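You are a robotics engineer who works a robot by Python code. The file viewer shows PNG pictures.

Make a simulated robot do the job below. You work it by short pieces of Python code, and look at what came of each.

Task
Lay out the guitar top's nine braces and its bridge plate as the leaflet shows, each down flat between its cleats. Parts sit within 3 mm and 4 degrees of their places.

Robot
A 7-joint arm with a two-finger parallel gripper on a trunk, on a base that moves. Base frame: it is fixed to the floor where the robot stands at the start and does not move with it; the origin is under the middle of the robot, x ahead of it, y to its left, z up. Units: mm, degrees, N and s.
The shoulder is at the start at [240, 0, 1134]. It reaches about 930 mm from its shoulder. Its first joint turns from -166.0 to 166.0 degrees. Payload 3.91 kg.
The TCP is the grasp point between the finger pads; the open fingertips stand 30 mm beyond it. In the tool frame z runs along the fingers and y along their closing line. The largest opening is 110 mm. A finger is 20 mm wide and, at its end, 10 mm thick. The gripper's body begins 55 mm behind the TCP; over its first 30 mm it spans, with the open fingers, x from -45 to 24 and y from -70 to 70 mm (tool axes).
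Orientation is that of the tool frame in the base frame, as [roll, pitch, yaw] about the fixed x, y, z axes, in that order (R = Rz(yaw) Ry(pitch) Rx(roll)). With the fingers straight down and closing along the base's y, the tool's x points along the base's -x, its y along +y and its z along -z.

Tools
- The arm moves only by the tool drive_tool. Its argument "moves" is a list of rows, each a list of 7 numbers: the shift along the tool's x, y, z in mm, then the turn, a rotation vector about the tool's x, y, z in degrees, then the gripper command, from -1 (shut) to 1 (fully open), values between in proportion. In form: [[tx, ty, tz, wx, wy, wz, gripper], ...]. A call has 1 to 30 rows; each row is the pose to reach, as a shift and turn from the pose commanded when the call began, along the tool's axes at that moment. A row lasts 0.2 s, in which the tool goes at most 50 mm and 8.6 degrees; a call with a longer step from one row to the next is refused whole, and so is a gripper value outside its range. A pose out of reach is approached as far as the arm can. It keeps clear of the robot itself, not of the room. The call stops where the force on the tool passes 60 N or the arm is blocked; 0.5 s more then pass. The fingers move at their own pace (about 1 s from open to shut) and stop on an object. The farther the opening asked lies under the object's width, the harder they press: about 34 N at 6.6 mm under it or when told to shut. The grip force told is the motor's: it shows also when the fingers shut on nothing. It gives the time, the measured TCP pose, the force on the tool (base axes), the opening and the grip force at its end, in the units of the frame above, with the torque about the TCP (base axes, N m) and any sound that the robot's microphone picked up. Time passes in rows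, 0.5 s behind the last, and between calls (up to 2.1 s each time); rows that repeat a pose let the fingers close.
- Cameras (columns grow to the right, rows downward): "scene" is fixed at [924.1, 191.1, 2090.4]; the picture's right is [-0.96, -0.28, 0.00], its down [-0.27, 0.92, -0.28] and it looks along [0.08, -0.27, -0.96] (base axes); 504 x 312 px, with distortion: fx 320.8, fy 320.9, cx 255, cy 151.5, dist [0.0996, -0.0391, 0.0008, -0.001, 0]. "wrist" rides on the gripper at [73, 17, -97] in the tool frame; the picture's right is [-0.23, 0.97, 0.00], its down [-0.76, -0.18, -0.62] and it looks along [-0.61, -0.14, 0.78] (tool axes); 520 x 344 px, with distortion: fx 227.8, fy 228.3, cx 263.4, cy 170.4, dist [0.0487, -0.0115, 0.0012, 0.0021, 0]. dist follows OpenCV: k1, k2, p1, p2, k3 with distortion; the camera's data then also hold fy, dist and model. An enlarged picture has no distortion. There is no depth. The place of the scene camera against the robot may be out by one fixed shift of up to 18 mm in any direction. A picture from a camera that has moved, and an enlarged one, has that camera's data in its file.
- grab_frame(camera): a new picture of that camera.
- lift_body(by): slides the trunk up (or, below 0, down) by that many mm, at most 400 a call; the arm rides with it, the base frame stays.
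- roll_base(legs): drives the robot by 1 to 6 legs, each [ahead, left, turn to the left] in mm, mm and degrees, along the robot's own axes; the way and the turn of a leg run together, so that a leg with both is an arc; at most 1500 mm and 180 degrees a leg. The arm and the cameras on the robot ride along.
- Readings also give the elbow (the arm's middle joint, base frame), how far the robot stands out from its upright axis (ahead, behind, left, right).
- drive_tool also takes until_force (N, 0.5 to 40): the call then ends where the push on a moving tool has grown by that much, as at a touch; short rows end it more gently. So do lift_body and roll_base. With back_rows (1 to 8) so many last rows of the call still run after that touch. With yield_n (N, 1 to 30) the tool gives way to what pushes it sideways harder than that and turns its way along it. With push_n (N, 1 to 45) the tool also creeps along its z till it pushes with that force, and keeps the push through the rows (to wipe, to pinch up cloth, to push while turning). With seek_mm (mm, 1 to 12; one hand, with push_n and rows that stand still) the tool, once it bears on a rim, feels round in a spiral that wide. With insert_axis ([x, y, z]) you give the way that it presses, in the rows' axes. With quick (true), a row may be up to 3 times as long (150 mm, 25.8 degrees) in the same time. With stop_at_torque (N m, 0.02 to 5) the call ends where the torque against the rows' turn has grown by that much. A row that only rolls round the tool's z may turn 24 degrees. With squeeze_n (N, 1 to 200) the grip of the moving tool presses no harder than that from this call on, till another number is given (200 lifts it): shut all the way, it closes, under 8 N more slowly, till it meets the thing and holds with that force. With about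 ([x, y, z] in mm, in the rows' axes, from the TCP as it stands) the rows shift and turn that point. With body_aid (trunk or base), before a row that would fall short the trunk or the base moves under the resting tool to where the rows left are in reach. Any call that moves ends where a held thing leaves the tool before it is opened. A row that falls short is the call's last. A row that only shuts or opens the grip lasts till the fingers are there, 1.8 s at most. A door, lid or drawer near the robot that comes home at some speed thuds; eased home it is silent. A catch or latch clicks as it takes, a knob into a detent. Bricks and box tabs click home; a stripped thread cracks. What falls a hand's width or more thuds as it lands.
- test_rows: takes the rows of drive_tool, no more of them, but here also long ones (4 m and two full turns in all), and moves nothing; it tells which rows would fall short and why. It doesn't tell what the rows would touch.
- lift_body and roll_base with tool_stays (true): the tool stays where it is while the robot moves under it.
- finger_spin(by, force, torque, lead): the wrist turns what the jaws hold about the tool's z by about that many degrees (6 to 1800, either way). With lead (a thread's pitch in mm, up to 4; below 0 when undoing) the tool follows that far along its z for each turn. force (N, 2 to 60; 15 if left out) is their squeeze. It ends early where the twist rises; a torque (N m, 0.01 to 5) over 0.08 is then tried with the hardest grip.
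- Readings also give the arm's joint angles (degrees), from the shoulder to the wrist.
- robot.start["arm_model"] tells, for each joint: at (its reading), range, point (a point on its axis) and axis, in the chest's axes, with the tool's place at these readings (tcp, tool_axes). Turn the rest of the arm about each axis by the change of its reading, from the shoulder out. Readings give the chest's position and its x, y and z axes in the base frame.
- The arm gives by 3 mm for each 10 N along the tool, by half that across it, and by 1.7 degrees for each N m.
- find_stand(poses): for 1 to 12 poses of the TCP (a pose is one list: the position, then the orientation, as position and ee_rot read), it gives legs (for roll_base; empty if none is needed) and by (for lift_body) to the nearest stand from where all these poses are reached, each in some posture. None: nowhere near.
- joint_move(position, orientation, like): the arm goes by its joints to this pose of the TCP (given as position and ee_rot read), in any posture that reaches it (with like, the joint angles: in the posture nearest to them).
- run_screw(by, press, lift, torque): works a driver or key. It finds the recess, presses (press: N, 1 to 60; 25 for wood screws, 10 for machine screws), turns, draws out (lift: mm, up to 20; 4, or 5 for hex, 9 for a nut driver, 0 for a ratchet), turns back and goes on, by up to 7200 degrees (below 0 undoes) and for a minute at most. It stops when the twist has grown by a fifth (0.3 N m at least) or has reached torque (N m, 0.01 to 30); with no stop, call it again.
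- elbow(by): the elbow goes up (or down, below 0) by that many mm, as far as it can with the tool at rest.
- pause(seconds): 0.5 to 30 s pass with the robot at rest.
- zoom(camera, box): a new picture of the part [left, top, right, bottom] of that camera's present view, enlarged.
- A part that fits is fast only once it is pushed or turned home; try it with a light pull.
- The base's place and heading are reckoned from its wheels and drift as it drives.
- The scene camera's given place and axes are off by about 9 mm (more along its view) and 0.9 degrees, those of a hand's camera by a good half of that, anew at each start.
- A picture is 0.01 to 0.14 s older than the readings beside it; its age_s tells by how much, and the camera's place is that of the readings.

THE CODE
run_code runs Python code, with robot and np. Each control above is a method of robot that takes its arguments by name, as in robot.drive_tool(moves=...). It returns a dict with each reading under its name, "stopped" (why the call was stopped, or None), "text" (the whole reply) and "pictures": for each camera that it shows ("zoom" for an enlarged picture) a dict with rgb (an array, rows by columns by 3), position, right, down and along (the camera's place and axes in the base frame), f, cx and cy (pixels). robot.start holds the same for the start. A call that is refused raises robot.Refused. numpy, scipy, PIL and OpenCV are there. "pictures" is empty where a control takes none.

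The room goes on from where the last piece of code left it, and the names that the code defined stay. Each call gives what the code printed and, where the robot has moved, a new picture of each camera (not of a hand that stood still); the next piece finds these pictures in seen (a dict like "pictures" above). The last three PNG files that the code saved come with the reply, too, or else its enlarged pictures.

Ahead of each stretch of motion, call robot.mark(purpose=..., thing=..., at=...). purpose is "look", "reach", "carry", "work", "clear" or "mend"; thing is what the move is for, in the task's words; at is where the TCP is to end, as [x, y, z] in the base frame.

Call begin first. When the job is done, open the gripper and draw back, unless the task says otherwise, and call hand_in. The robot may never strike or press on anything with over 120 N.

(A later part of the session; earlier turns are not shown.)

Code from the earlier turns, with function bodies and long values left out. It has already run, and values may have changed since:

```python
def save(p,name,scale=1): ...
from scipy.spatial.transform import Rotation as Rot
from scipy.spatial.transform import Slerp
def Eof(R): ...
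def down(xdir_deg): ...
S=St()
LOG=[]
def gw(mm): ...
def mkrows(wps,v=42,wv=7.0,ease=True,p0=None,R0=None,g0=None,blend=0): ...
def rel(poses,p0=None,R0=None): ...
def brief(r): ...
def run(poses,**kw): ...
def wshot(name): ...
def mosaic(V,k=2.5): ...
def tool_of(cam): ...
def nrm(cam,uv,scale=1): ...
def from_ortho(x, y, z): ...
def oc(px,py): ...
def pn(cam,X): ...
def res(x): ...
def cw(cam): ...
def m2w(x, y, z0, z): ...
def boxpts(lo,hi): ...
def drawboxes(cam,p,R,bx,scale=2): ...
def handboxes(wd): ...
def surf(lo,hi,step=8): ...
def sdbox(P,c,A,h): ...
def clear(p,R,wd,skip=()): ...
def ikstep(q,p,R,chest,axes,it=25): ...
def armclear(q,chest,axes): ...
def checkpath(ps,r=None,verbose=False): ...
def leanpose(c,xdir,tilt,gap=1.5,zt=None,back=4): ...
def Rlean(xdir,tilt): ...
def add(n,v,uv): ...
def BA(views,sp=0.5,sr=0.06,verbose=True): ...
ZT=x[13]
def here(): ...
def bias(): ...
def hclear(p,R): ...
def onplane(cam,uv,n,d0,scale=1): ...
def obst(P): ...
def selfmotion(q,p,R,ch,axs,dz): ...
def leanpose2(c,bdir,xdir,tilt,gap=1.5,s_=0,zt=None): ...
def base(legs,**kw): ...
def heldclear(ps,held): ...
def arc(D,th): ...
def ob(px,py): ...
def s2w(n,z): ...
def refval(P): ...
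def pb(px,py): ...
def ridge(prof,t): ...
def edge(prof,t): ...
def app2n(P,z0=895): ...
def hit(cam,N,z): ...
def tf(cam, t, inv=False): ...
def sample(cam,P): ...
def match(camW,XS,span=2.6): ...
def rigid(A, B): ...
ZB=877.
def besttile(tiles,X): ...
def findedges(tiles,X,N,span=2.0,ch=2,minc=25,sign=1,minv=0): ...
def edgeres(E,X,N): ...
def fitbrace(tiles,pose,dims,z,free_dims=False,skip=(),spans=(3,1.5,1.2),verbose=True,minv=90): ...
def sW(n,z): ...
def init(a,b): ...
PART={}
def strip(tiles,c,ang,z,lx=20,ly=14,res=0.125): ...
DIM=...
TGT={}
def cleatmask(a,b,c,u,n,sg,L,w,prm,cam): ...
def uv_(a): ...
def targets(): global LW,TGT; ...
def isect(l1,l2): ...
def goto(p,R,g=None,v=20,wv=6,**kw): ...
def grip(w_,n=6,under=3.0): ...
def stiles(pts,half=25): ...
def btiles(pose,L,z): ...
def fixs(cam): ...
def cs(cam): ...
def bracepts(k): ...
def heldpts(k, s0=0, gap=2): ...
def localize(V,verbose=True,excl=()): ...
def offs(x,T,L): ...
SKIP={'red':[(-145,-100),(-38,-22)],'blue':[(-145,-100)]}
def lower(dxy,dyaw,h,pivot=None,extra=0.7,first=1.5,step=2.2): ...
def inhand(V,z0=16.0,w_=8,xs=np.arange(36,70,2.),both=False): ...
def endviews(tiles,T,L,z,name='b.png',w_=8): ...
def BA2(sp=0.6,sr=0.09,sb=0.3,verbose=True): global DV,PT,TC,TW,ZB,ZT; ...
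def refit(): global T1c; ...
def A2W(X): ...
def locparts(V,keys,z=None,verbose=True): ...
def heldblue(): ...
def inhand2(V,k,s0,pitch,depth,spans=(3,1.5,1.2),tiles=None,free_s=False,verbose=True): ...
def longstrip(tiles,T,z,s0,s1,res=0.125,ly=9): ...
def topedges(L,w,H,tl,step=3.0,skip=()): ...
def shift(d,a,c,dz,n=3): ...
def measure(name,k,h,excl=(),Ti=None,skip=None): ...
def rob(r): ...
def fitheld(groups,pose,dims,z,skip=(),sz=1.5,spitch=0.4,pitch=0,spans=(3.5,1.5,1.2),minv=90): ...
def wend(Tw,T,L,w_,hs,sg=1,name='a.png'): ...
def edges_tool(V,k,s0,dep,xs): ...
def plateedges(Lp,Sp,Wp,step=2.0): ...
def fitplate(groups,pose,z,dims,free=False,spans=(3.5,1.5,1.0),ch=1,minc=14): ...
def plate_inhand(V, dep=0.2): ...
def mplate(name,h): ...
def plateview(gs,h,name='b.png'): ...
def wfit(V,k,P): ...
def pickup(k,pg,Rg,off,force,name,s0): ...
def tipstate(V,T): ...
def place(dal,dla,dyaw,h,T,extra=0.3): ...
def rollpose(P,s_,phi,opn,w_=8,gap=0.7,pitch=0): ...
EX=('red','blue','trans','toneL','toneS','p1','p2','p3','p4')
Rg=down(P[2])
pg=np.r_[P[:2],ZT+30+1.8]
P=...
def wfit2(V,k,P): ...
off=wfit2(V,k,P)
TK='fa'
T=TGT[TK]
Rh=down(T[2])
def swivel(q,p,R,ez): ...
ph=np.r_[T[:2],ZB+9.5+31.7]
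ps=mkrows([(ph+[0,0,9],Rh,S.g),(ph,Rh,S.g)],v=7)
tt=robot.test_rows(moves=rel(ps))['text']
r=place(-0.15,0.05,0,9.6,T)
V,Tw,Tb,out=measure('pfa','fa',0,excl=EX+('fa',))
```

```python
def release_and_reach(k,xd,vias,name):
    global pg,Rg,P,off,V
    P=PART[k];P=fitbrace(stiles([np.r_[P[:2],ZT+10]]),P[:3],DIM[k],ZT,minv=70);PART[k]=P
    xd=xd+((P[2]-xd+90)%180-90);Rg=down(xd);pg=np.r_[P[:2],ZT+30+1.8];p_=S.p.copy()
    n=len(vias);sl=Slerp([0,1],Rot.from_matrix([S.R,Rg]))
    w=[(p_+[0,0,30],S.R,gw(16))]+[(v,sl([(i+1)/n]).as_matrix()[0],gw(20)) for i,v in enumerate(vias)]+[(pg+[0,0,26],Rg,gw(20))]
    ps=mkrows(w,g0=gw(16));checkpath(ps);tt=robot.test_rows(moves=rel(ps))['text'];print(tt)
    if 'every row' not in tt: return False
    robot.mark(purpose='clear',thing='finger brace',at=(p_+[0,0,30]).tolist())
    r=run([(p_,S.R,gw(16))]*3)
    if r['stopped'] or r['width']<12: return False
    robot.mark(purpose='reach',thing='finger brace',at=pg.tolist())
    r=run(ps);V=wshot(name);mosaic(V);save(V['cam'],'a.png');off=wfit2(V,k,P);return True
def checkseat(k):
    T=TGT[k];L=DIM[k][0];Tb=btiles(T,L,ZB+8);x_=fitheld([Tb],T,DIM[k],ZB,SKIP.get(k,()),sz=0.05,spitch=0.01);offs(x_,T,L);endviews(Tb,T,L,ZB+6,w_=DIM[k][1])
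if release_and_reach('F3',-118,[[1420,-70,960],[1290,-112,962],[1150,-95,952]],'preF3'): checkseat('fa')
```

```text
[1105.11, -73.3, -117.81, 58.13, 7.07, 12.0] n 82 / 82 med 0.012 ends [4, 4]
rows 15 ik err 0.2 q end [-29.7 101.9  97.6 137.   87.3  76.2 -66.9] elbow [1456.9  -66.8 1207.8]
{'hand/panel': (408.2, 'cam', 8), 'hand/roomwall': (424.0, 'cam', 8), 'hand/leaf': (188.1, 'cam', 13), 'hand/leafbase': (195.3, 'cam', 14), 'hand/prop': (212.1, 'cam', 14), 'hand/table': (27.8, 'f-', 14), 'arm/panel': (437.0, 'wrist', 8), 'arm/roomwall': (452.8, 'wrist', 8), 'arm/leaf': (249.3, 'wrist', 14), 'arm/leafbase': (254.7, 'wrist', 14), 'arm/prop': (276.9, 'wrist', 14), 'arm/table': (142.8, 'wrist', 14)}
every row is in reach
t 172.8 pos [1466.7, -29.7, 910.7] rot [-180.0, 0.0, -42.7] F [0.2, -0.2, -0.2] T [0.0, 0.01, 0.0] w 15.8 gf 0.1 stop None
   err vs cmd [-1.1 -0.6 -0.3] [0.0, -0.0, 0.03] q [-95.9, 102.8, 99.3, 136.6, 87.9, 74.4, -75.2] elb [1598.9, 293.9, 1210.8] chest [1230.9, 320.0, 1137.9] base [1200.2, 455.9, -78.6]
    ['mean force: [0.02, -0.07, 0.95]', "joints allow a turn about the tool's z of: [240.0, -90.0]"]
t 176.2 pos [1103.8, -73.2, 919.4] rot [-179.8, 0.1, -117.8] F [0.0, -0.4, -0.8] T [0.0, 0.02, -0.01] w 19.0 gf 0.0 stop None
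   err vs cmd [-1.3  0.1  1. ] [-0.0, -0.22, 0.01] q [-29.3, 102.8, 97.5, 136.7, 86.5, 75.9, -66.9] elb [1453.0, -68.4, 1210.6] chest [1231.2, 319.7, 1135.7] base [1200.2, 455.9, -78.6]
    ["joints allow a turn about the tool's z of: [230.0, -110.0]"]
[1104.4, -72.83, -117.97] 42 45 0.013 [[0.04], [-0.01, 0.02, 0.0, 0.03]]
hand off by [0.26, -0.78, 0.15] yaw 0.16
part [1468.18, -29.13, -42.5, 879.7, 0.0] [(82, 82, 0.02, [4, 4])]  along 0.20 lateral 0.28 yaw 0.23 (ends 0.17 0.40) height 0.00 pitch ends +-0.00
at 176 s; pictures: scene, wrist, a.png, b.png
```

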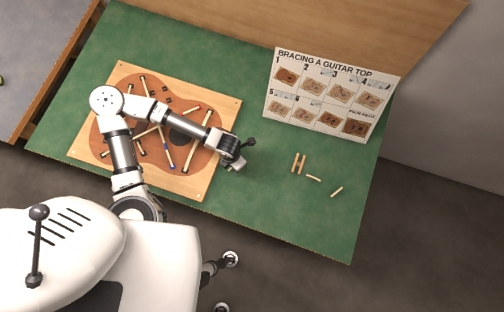

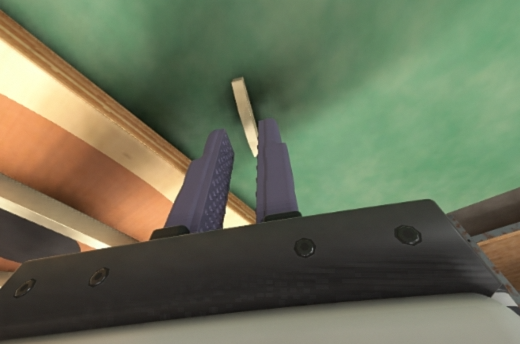

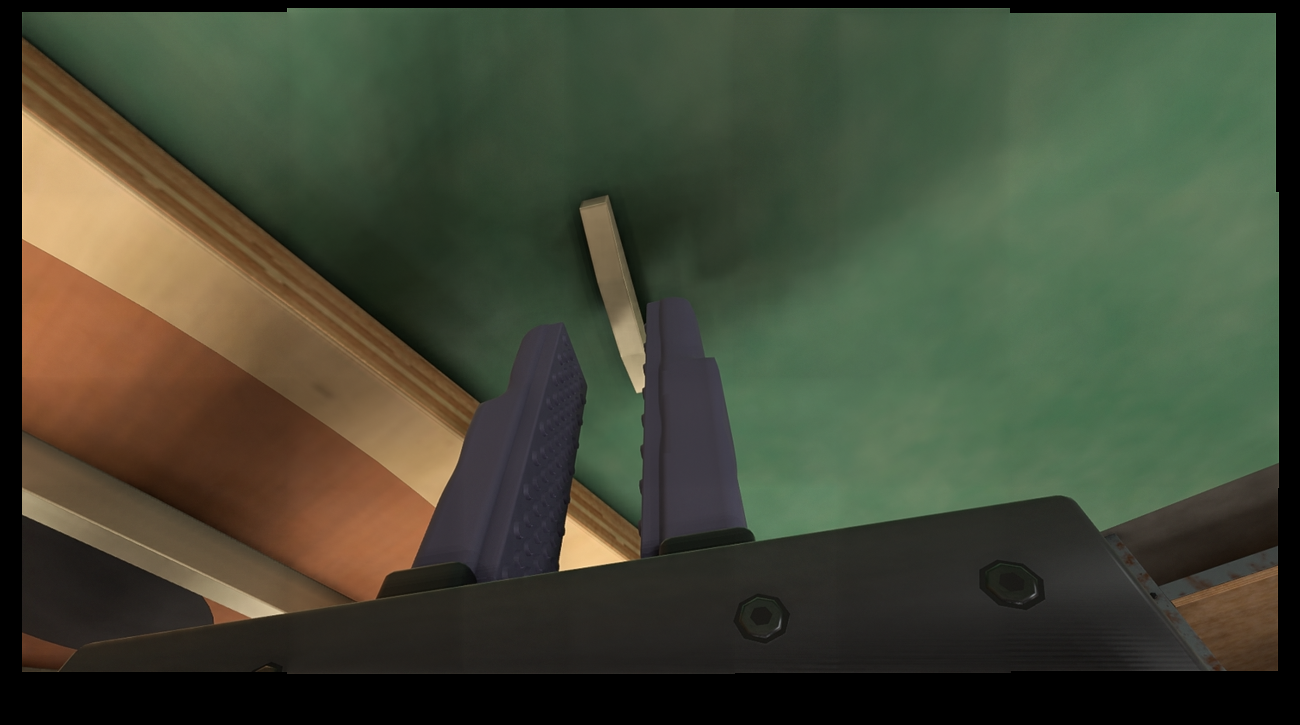

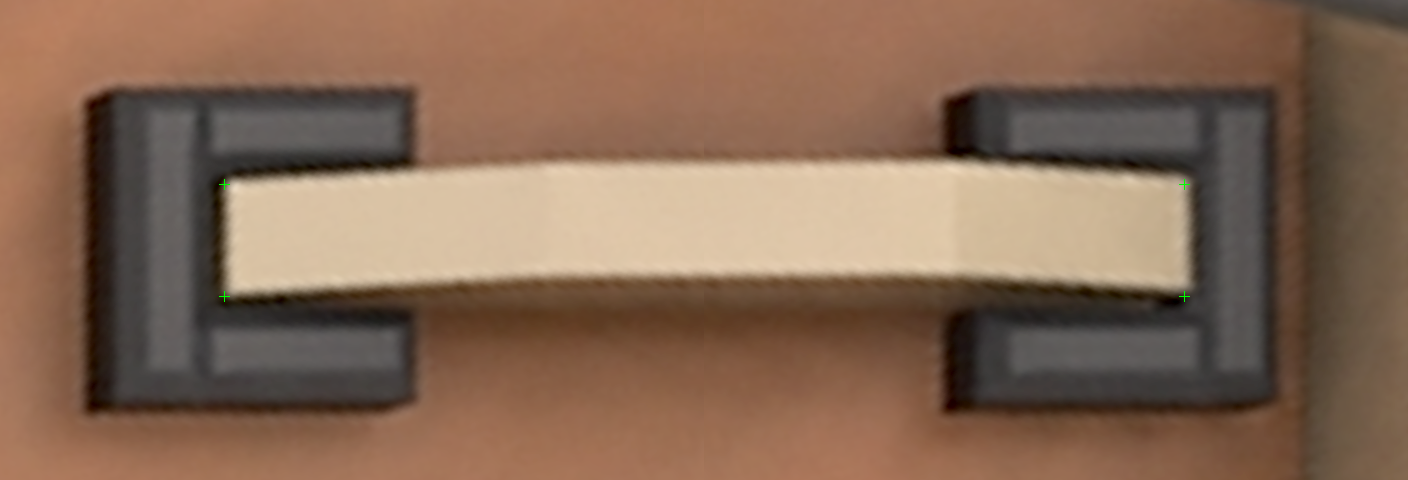

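```python
def take(name):
    r=run(mkrows([(pg-off,Rg,gw(16))],v=14))
    if r['stopped']: return
    r=grip(7,3,under=2)
    V=wshot(name);mosaic(V);save(V['cam'],'a.png');return V
V=take('gF3')
```

```text
t 178.0 pos [1102.8, -73.6, 891.9] rot [-179.8, 0.1, -118.0] F [0.3, 0.6, 0.1] T [0.02, 0.04, -0.03] w 20.5 gf 0.1 stop None
   err vs cmd [-2.1 -1.1 -0.4] [-0.01, -0.22, -0.19] q [-28.2, 99.9, 101.9, 136.4, 91.6, 74.9, -68.0] elb [1449.3, -72.5, 1194.5] chest [1230.9, 319.1, 1138.7] base [1200.2, 455.9, -78.6]
    ["joints allow a turn about the tool's z of: [240.0, -100.0]"]
t 179.6 pos [1102.8, -73.5, 891.9] rot [-179.8, 0.1, -118.0] F [0.7, 0.1, -0.1] T [0.0, -0.01, 0.06] w 6.5 gf 5.3 stop None
   err vs cmd [-2.1 -1.  -0.4] [-0.01, -0.22, -0.19] q [-28.2, 99.9, 101.9, 136.4, 91.6, 74.9, -68.0] elb [1449.3, -72.5, 1194.5] chest [1230.9, 319.1, 1138.7] base [1200.2, 455.9, -78.6]
    ['mean force: [-0.22, 0.06, 0.08]', "joints allow a turn about the tool's z of: [240.0, -100.0]"]
at 180 s; pictures: scene, wrist, a.png
```

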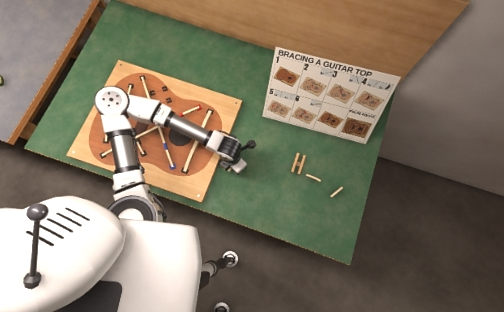

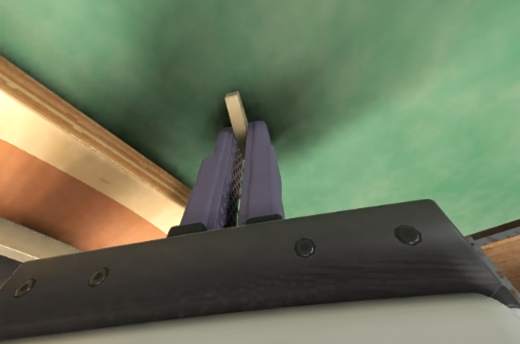

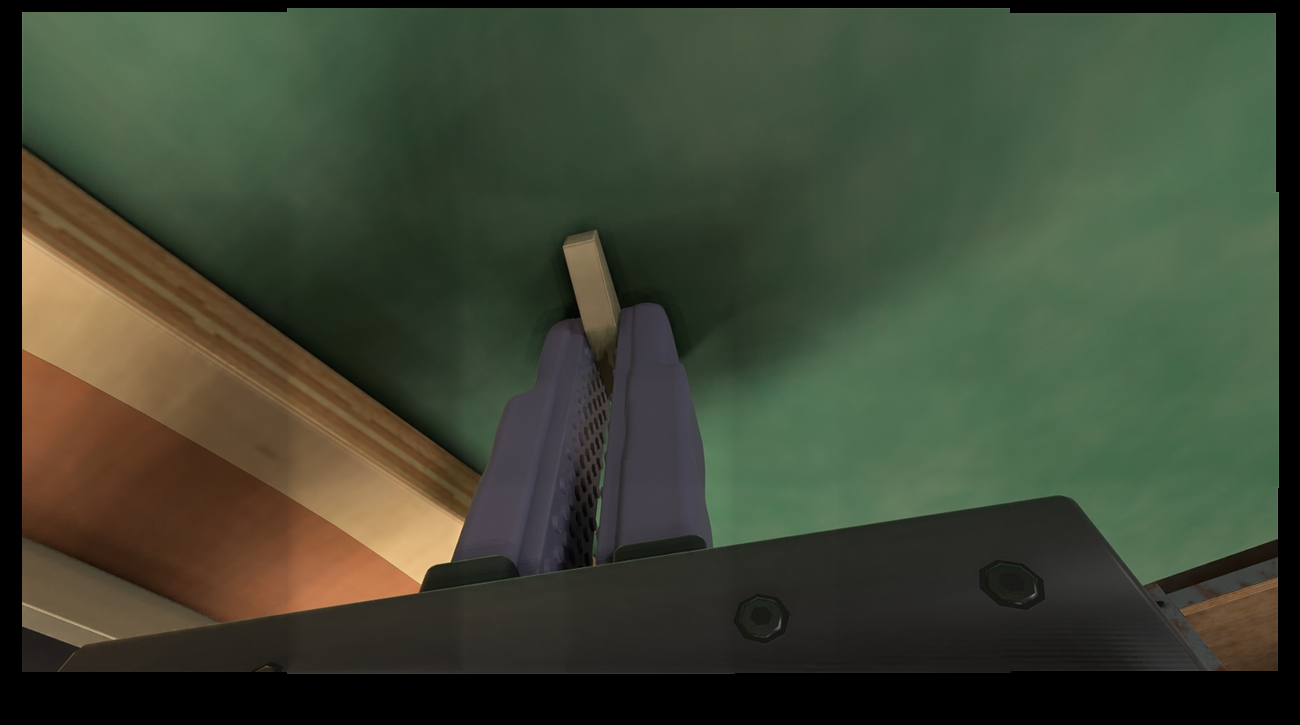

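```python
def carry(tk,flip,vias,name):
    global TK,T,Rh,ph,V,Tw,Tb,out,r
    TK=tk;T=TGT[tk];Rh=down(T[2]-(180 if flip else 0));ph=np.r_[T[:2],ZB+9.5+31.6]
    n=len(vias);sl=Slerp([0,1],Rot.from_matrix([S.R,Rh]))
    w=[(S.p+[0,0,30],S.R,S.g)]+[(v,sl([i/(n-1)]).as_matrix()[0],S.g) for i,v in enumerate(vias)]+[(ph+[0,0,20],Rh,S.g),(ph,Rh,S.g)]
    ps=mkrows(w);checkpath(ps);tt=robot.test_rows(moves=rel(ps))['text'];print(tt)
    if 'every row' not in tt: return
    robot.mark(purpose='carry',thing='finger brace',at=(ph-[0,0,9.5]).tolist())
    r=run(ps)
    V,Tw,Tb,out=measure(name,tk,9.5,excl=EX+PLACED+(tk,));tipstate(V,T);save(V['cam'],'a.png')
    wend(Tw,T,58,7,(6,9.5,15.5),sg=-1 if flip else 1,name='c.png')
PLACED=('fa',)
carry('fc',True,[[1125,-85,950],[1280,-155,958],[1435,-222,955]],'hfc')
```

```text
rows 13 ik err 0.2 q end [-64.7  95.9  96.6 103.4  85.7  82.3  24.2] elbow [1590.3  100.9 1171.8]
{'hand/panel': (317.7, 'cam', 11), 'hand/roomwall': (333.4, 'cam', 11), 'hand/leaf': (185.6, 'cam', 0), 'hand/leafbase': (191.7, 'cam', 0), 'hand/prop': (209.8, 'cam', 0), 'hand/table': (21.6, 'f-', 0), 'arm/panel': (330.2, 'wrist', 11), 'arm/roomwall': (345.9, 'wrist', 11), 'arm/leaf': (246.6, 'wrist', 0), 'arm/leafbase': (251.3, 'wrist', 0), 'arm/prop': (274.3, 'wrist', 0), 'arm/table': (136.6, 'wrist', 0)}
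every row is in reach
t 182.6 pos [1459.1, -234.2, 921.4] rot [179.9, 0.2, -140.8] F [-0.2, -0.3, 0.0] T [-0.02, 0.01, 0.01] w 6.5 gf 5.7 stop None
   err vs cmd [-2.5 -0.1  0.6] [0.2, -0.09, 0.0] q [-64.3, 96.7, 96.8, 103.2, 84.9, 82.1, 24.1] elb [1587.7, 100.8, 1174.5] chest [1231.1, 320.7, 1135.2] base [1200.2, 455.9, -78.6]
    ["joints allow a turn about the tool's z of: [140.0, -200.0]"]
loc n 61 / 61 med 0.022 d [-0.69, 0.79, 0.44, 0.03, 0.18, -0.06] tool [1462.68, -234.35, 921.51] [179.91, 0.23, -140.68] minus cmd [1.04, -0.24, 0.7] [0.21, -0.12, 0.12]
part [1462.83, -234.01, 39.56, 889.2, -0.0] [(21, 21, 0.05, [4, 0])]  along 0.98 lateral -0.67 yaw 0.36 (ends -0.85 -0.49) height 9.50 pitch ends +--0.00
part [1462.82, -234.1, 39.37, 889.2, -0.0] [(21, 21, 0.05, [4, 0])]  along 0.92 lateral -0.74 yaw 0.17 (ends -0.83 -0.65) height 9.50 pitch ends +--0.00
part [1462.8, -234.04, 39.54, 889.2, 0.0] [(22, 22, 0.06, [4, 0]), (21, 21, 0.05, [4, 0])]  along 0.94 lateral -0.67 yaw 0.34 (ends -0.84 -0.50) height 9.50 pitch ends +-0.00
tip along 0.77 lateral -0.79 h 11.80 yaw 0.12
at 183 s; pictures: scene, wrist, b.png, a.png, c.png
```

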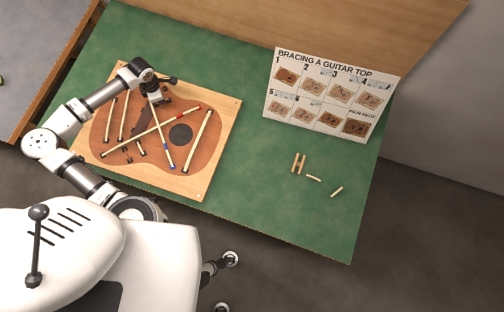

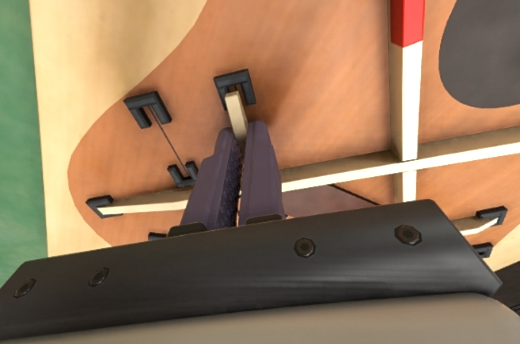

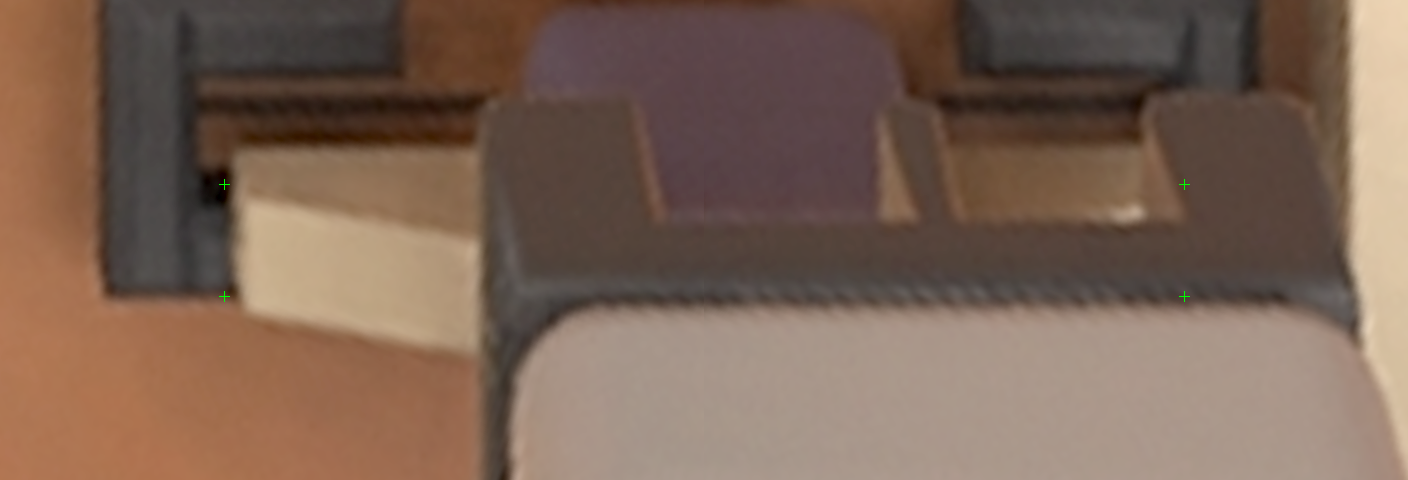

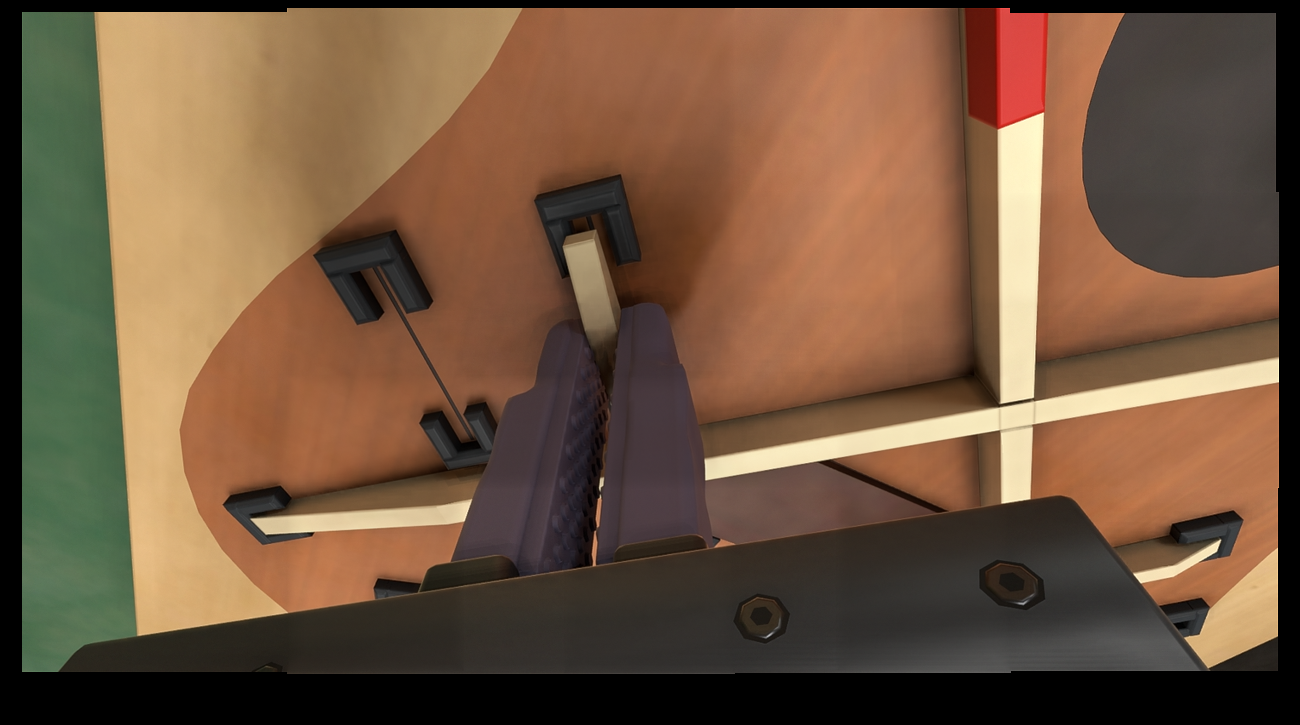

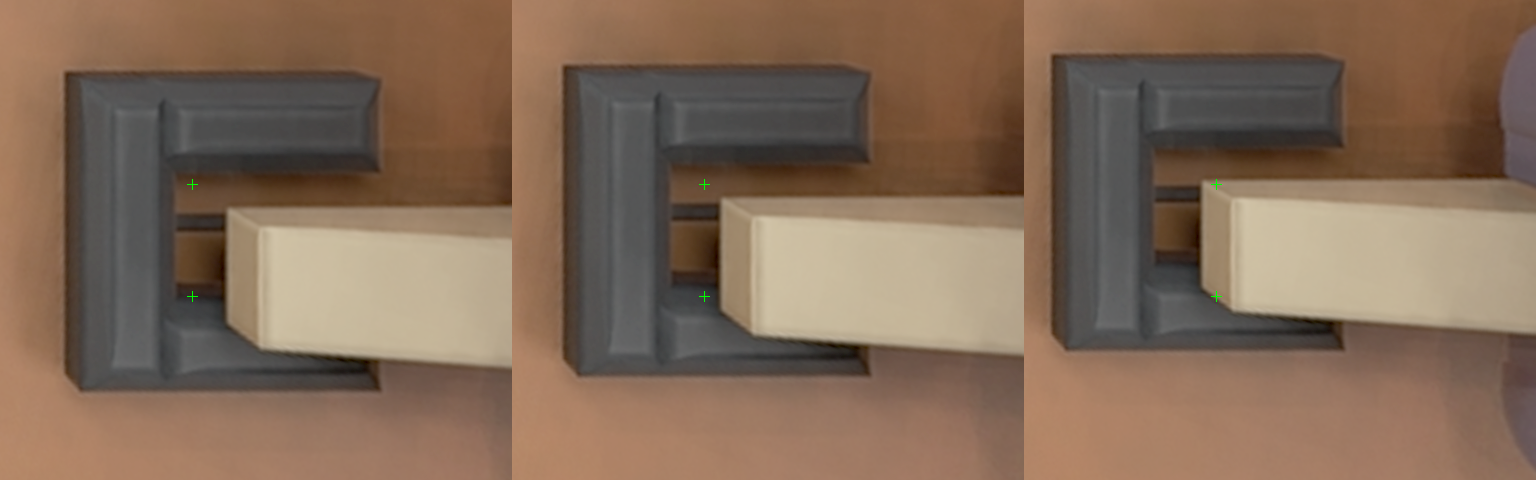

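```python
r=place(-0.88,0.72,0,9.7,T)
V,Tw,Tb,out=measure('pfc','fc',0,excl=EX+PLACED+('fc',));tipstate(V,T);wend(Tw,T,58,7,(0,6),sg=-1,name='c.png')
```

```text
t 184.3 pos [1460.2, -235.8, 911.7] rot [-179.9, 0.1, -140.8] F [0.0, -0.3, 1.2] T [0.01, 0.0, -0.05] w 6.8 gf 3.7 stop None
   err vs cmd [-0.3 -1.7  0.9] [-0.01, -0.14, 0.0] q [-64.0, 96.1, 97.7, 103.3, 85.9, 81.2, 23.7] elb [1589.6, 95.8, 1169.3] chest [1231.1, 320.7, 1135.2] base [1200.2, 455.9, -78.6]
    ["joints allow a turn about the tool's z of: [140.0, -200.0]"]
loc n 57 / 57 med 0.018 d [-1.27, 1.04, 1.24, -0.1, 0.12, -0.04] tool [1461.21, -234.97, 911.75] [-179.88, 0.18, -140.66] minus cmd [0.7, -0.86, 0.95] [0.02, -0.21, 0.14]
part [1462.86, -236.42, 34.2, 879.7, 0.0] [(36, 23, 0.22, [4, 0])]  along -0.51 lateral -2.56 yaw -5.00 (ends -0.03 -5.09) height 0.00 pitch ends +-0.00
part [1461.52, -234.72, 39.36, 879.7, -0.0] [(23, 23, 0.06, [4, 0])]  along -0.48 lateral -0.39 yaw 0.16 (ends -0.47 -0.31) height 0.00 pitch ends +--0.00
part [1462.79, -236.39, 34.19, 879.7, 0.0] [(35, 23, 0.23, [4, 0]), (21, 14, 0.25, [4, 0])]  along -0.55 lateral -2.49 yaw -5.01 (ends 0.04 -5.03) height 0.00 pitch ends +-0.00
tip along -0.79 lateral -0.45 h 2.05 yaw 0.14
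at 184 s; pictures: scene, wrist, b.png, c.png
```

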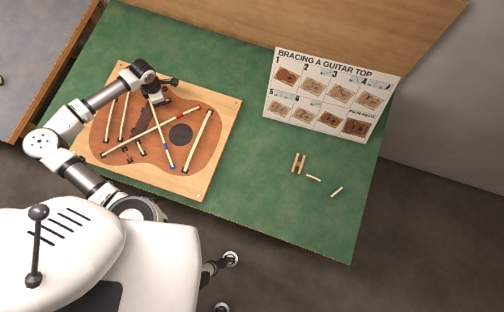

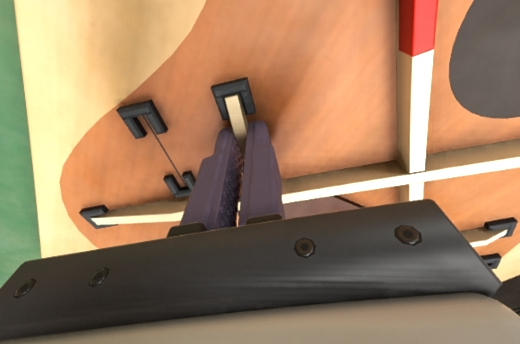

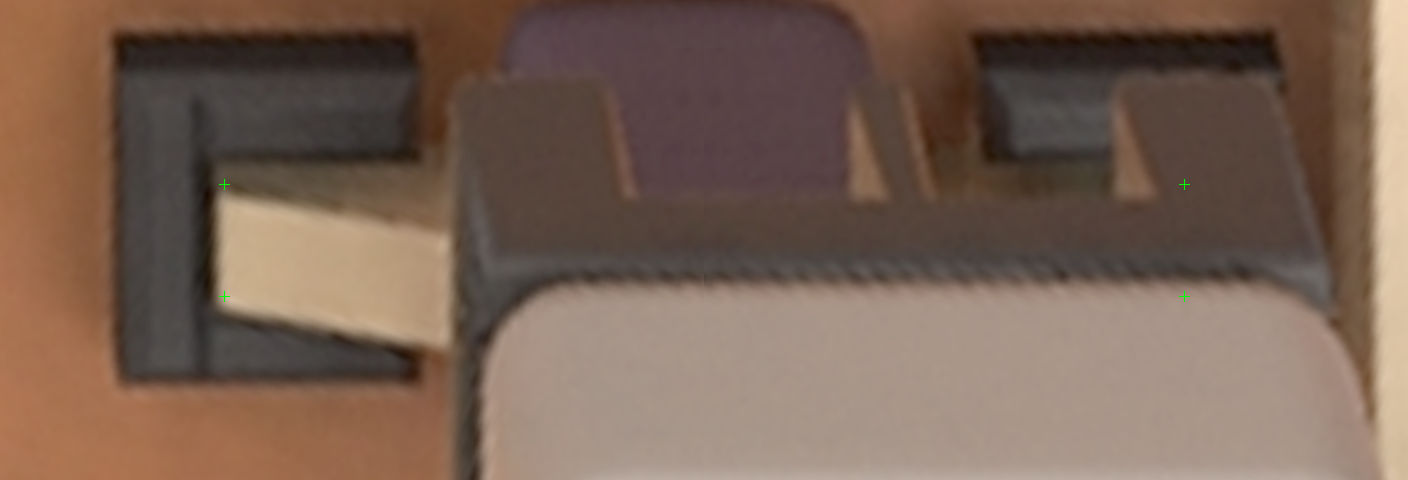

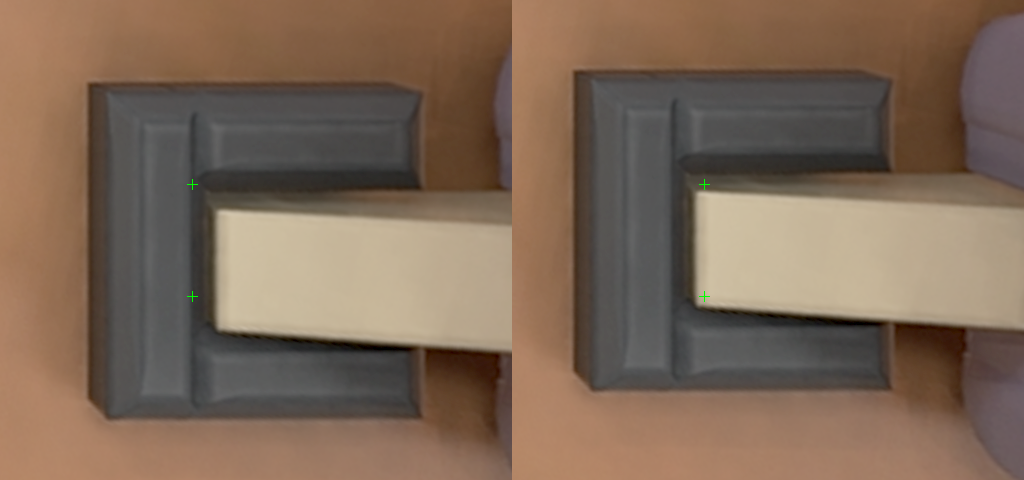

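```python
PLACED=('fa','fc')
if release_and_reach('F4',173.6,[[1410,-220,962],[1100,-165,968],[850,-128,955]],'preF4'): checkseat('fc')
```

```text
[798.22, -122.24, 173.64, 58.16, 7.05, 12.0] n 82 / 82 med 0.021 ends [4, 4]
rows 20 ik err 0.2 q end [21.  96.  98.1 87.5 83.6 82.2  0.3] elbow [1157.2 -125.2 1168.1]
{'hand/panel': (317.6, 'cam', 0), 'hand/roomwall': (333.4, 'cam', 0), 'hand/leaf': (143.6, 'f-', 11), 'hand/leafbase': (145.8, 'f-', 11), 'hand/prop': (157.1, 'f-', 13), 'hand/table': (27.8, 'f-', 19), 'arm/panel': (330.1, 'wrist', 0), 'arm/roomwall': (345.9, 'wrist', 0), 'arm/leaf': (194.9, 'wrist', 10), 'arm/leafbase': (219.7, 'wrist', 19), 'arm/prop': (208.5, 'wrist', 13), 'arm/table': (142.7, 'wrist', 19)}
every row is in reach
t 185.7 pos [1460.2, -235.8, 911.3] rot [-179.9, 0.1, -140.8] F [0.0, -0.9, 1.4] T [0.0, 0.01, 0.01] w 15.6 gf 0.1 stop None
   err vs cmd [-0.3 -1.7  0.5] [-0.01, -0.14, 0.0] q [-64.0, 96.1, 97.7, 103.3, 86.0, 81.2, 23.7] elb [1589.6, 95.8, 1169.3] chest [1231.1, 320.7, 1135.2] base [1200.2, 455.9, -78.6]
    ['mean force: [0.13, 0.07, 0.01]', "joints allow a turn about the tool's z of: [140.0, -200.0]"]
t 190.2 pos [797.5, -122.2, 919.1] rot [-180.0, 0.0, 173.6] F [-0.2, -0.5, 0.6] T [0.01, 0.0, -0.02] w 20.8 gf 0.0 stop None
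   err vs cmd [-0.7  0.   0.7] [-0.0, 0.0, -0.04] q [21.0, 95.9, 98.3, 87.5, 83.8, 82.0, 0.3] elb [1158.3, -127.0, 1168.5] chest [1230.6, 319.4, 1137.3] base [1200.2, 455.9, -78.6]
    ["joints allow a turn about the tool's z of: [170.0, -170.0]"]
[797.13, -120.54, 173.65] 43 45 0.015 [[-0.25, -0.02], [-0.08, -0.19, 0.04, 0.01]]
hand off by [0.35, -1.54, 0.4] yaw -0.06
part [1461.58, -234.57, 39.25, 879.7, 0.0] [(82, 82, 0.06, [4, 4])]  along -0.34 lateral -0.32 yaw 0.05 (ends -0.34 -0.29) height 0.00 pitch ends +-0.00
at 190 s; pictures: scene, wrist, a.png, b.png
```

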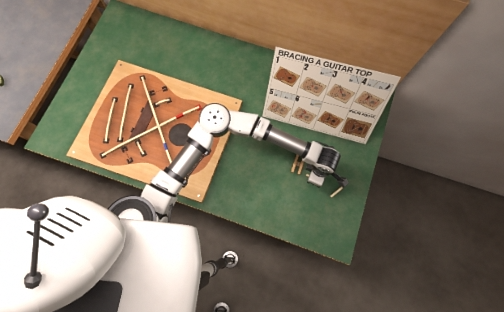

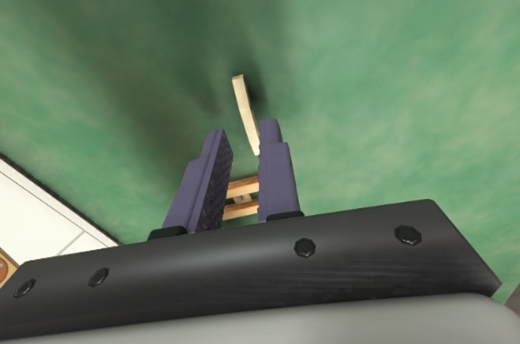

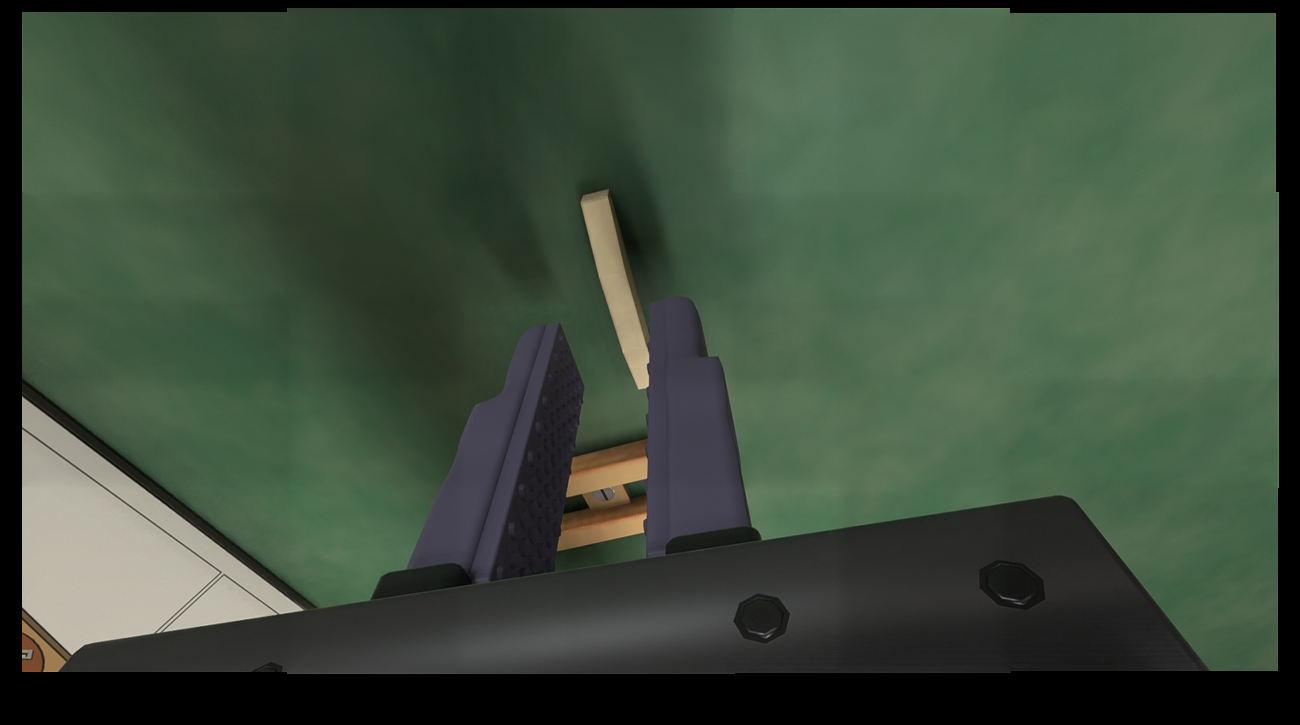

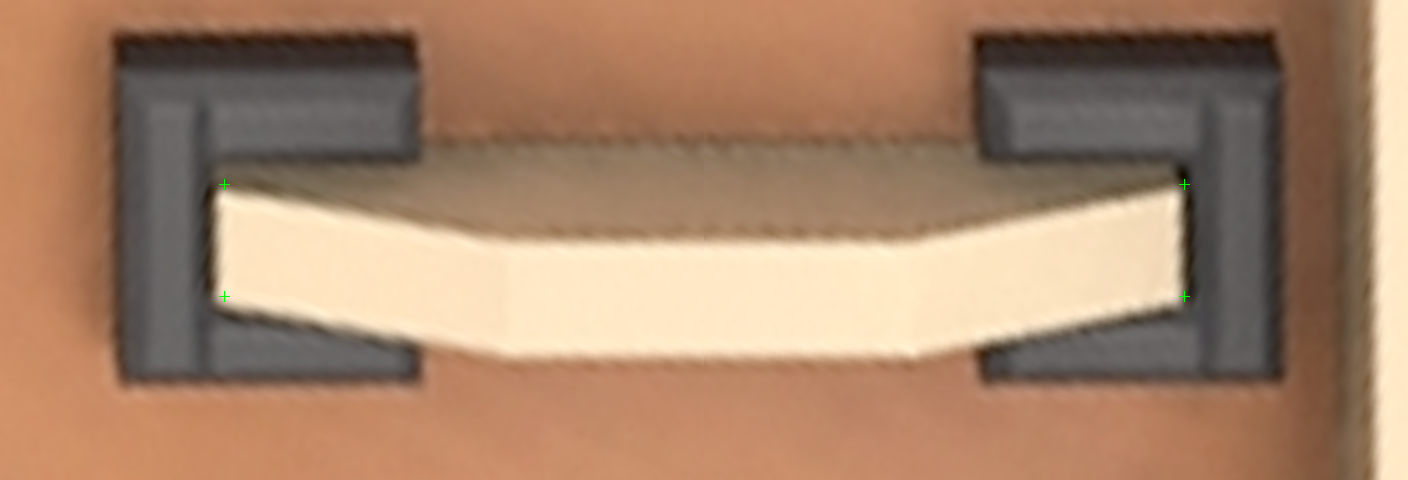

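```python
V=take('gF4')
```

```text
t 191.7 pos [797.9, -121.7, 891.1] rot [-180.0, 0.0, 173.6] F [0.5, 0.7, -0.2] T [-0.01, -0.02, 0.01] w 18.5 gf 0.1 stop None
   err vs cmd [ 0.  -1.  -0.9] [-0.0, 0.0, -0.04] q [21.4, 93.9, 100.2, 87.1, 85.6, 80.0, 0.1] elb [1153.1, -125.4, 1156.7] chest [1230.5, 319.4, 1137.3] base [1200.2, 455.9, -78.6]
    ["joints allow a turn about the tool's z of: [170.0, -170.0]"]
t 193.3 pos [797.9, -121.7, 891.0] rot [-180.0, 0.0, 173.6] F [1.0, -0.2, -1.1] T [-0.01, -0.01, 0.01] w 6.2 gf 10.9 stop None
   err vs cmd [ 0. -1. -1.] [-0.0, 0.0, -0.04] q [21.4, 93.9, 100.2, 87.1, 85.6, 80.0, 0.1] elb [1153.1, -125.4, 1156.7] chest [1230.5, 319.4, 1137.3] base [1200.2, 455.9, -78.6]
    ['mean force: [0.0, 0.23, -0.19]', "joints allow a turn about the tool's z of: [170.0, -170.0]"]
at 193 s; pictures: scene, wrist, a.png
```

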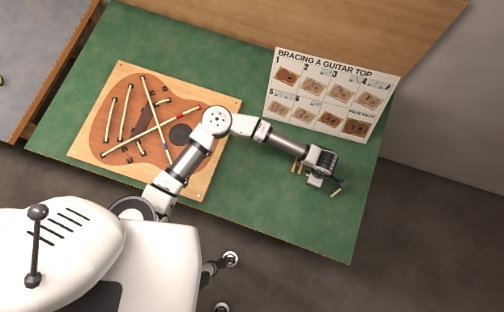

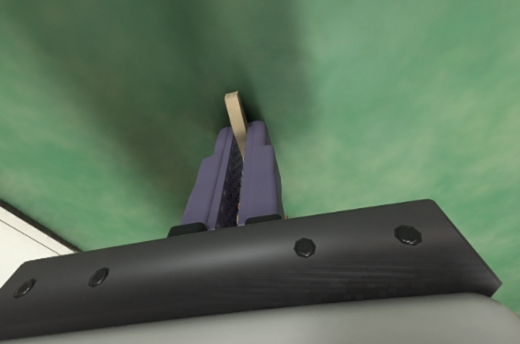

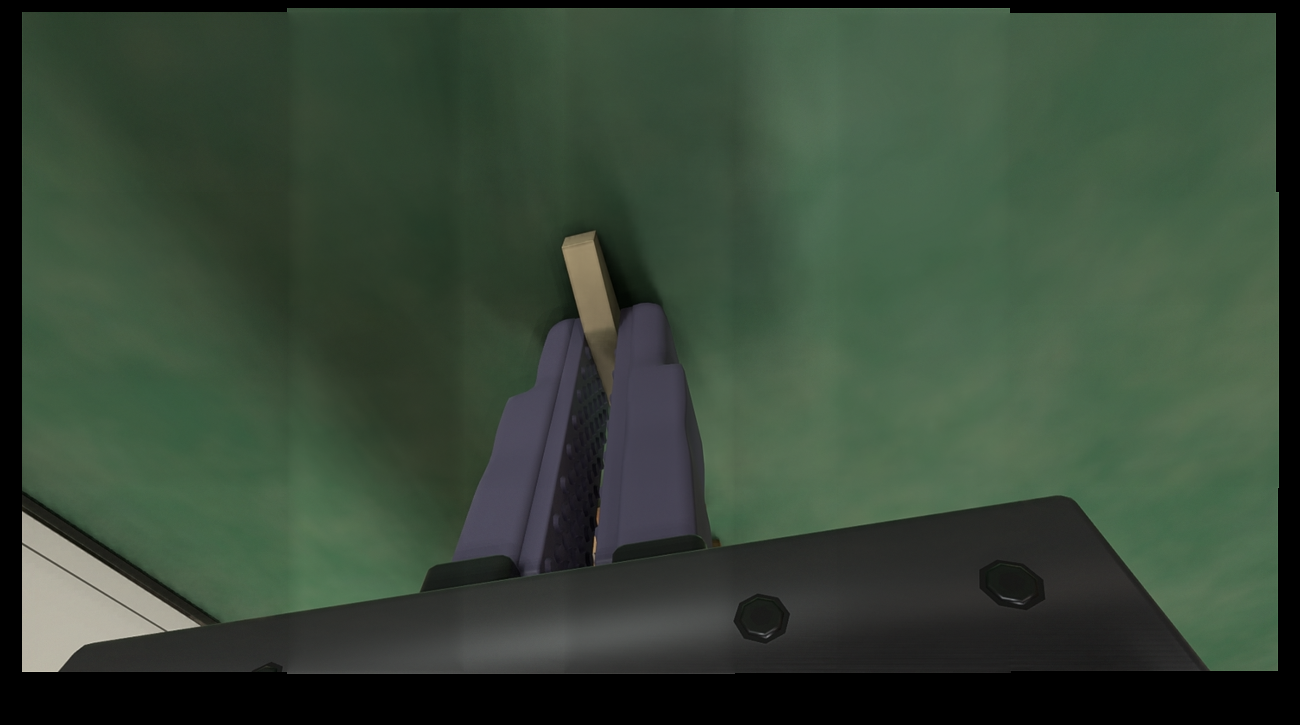

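```python
carry('fd',True,[[825,-128,955],[1150,-198,965],[1468,-270,955]],'hfd')
```

```text
rows 21 ik err 0.2 q end [-59.7  96.5  98.1  90.8  83.6  81.9  31.9] elbow [1578.1   72.5 1172.9]
{'hand/panel': (275.8, 'cam', 19), 'hand/roomwall': (291.6, 'cam', 19), 'hand/leaf': (127.3, 'rail', 8), 'hand/leafbase': (130.3, 'f-', 8), 'hand/prop': (146.3, 'rail', 6), 'hand/table': (21.5, 'f+', 0), 'arm/panel': (291.7, 'wrist', 19), 'arm/roomwall': (307.4, 'wrist', 19), 'arm/leaf': (174.1, 'wrist', 8), 'arm/leafbase': (216.0, 'wrist', 8), 'arm/prop': (192.8, 'wrist', 6), 'arm/table': (136.5, 'wrist', 0)}
every row is in reach
t 198.0 pos [1494.7, -276.5, 920.6] rot [-179.9, -0.1, -140.9] F [-0.2, 0.6, -0.2] T [0.02, 0.02, -0.02] w 6.2 gf 10.7 stop None
   err vs cmd [-1.9  0.3 -0.2] [-0.14, 0.01, -0.22] q [-59.5, 96.0, 97.8, 90.8, 84.1, 82.2, 31.8] elb [1577.1, 70.4, 1174.7] chest [1233.5, 319.5, 1138.8] base [1200.2, 455.9, -78.6]
    ["joints allow a turn about the tool's z of: [140.0, -210.0]"]
loc n 36 / 36 med 0.019 d [-0.05, 1.91, 0.8, 0.04, 0.06, -0.04] tool [1497.22, -277.09, 921.29] [-179.92, 0.0, -140.78] minus cmd [0.65, -0.25, 0.49] [-0.06, -0.05, -0.1]
part [1497.82, -277.68, 38.96, 889.2, 0.0] [(26, 26, 0.06, [4, 0])]  along 0.43 lateral -1.44 yaw -0.36 (ends -1.26 -1.62) height 9.50 pitch ends +-0.00
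part [1497.48, -276.94, 39.57, 889.2, -0.0] [(22, 22, 0.07, [3, 0])]  along 0.63 lateral -0.65 yaw 0.25 (ends -0.78 -0.52) height 9.50 pitch ends +--0.00
part [1497.78, -277.45, 38.36, 889.21, -0.0] [(25, 13, 0.27, [4, 0]), (22, 22, 0.1, [4, 0])]  along 0.55 lateral -1.23 yaw -0.96 (ends -0.75 -1.71) height 9.50 pitch ends +--0.00
tip along 0.35 lateral -0.64 h 11.59 yaw -0.10
at 198 s; pictures: scene, wrist, b.png, a.png, c.png
```

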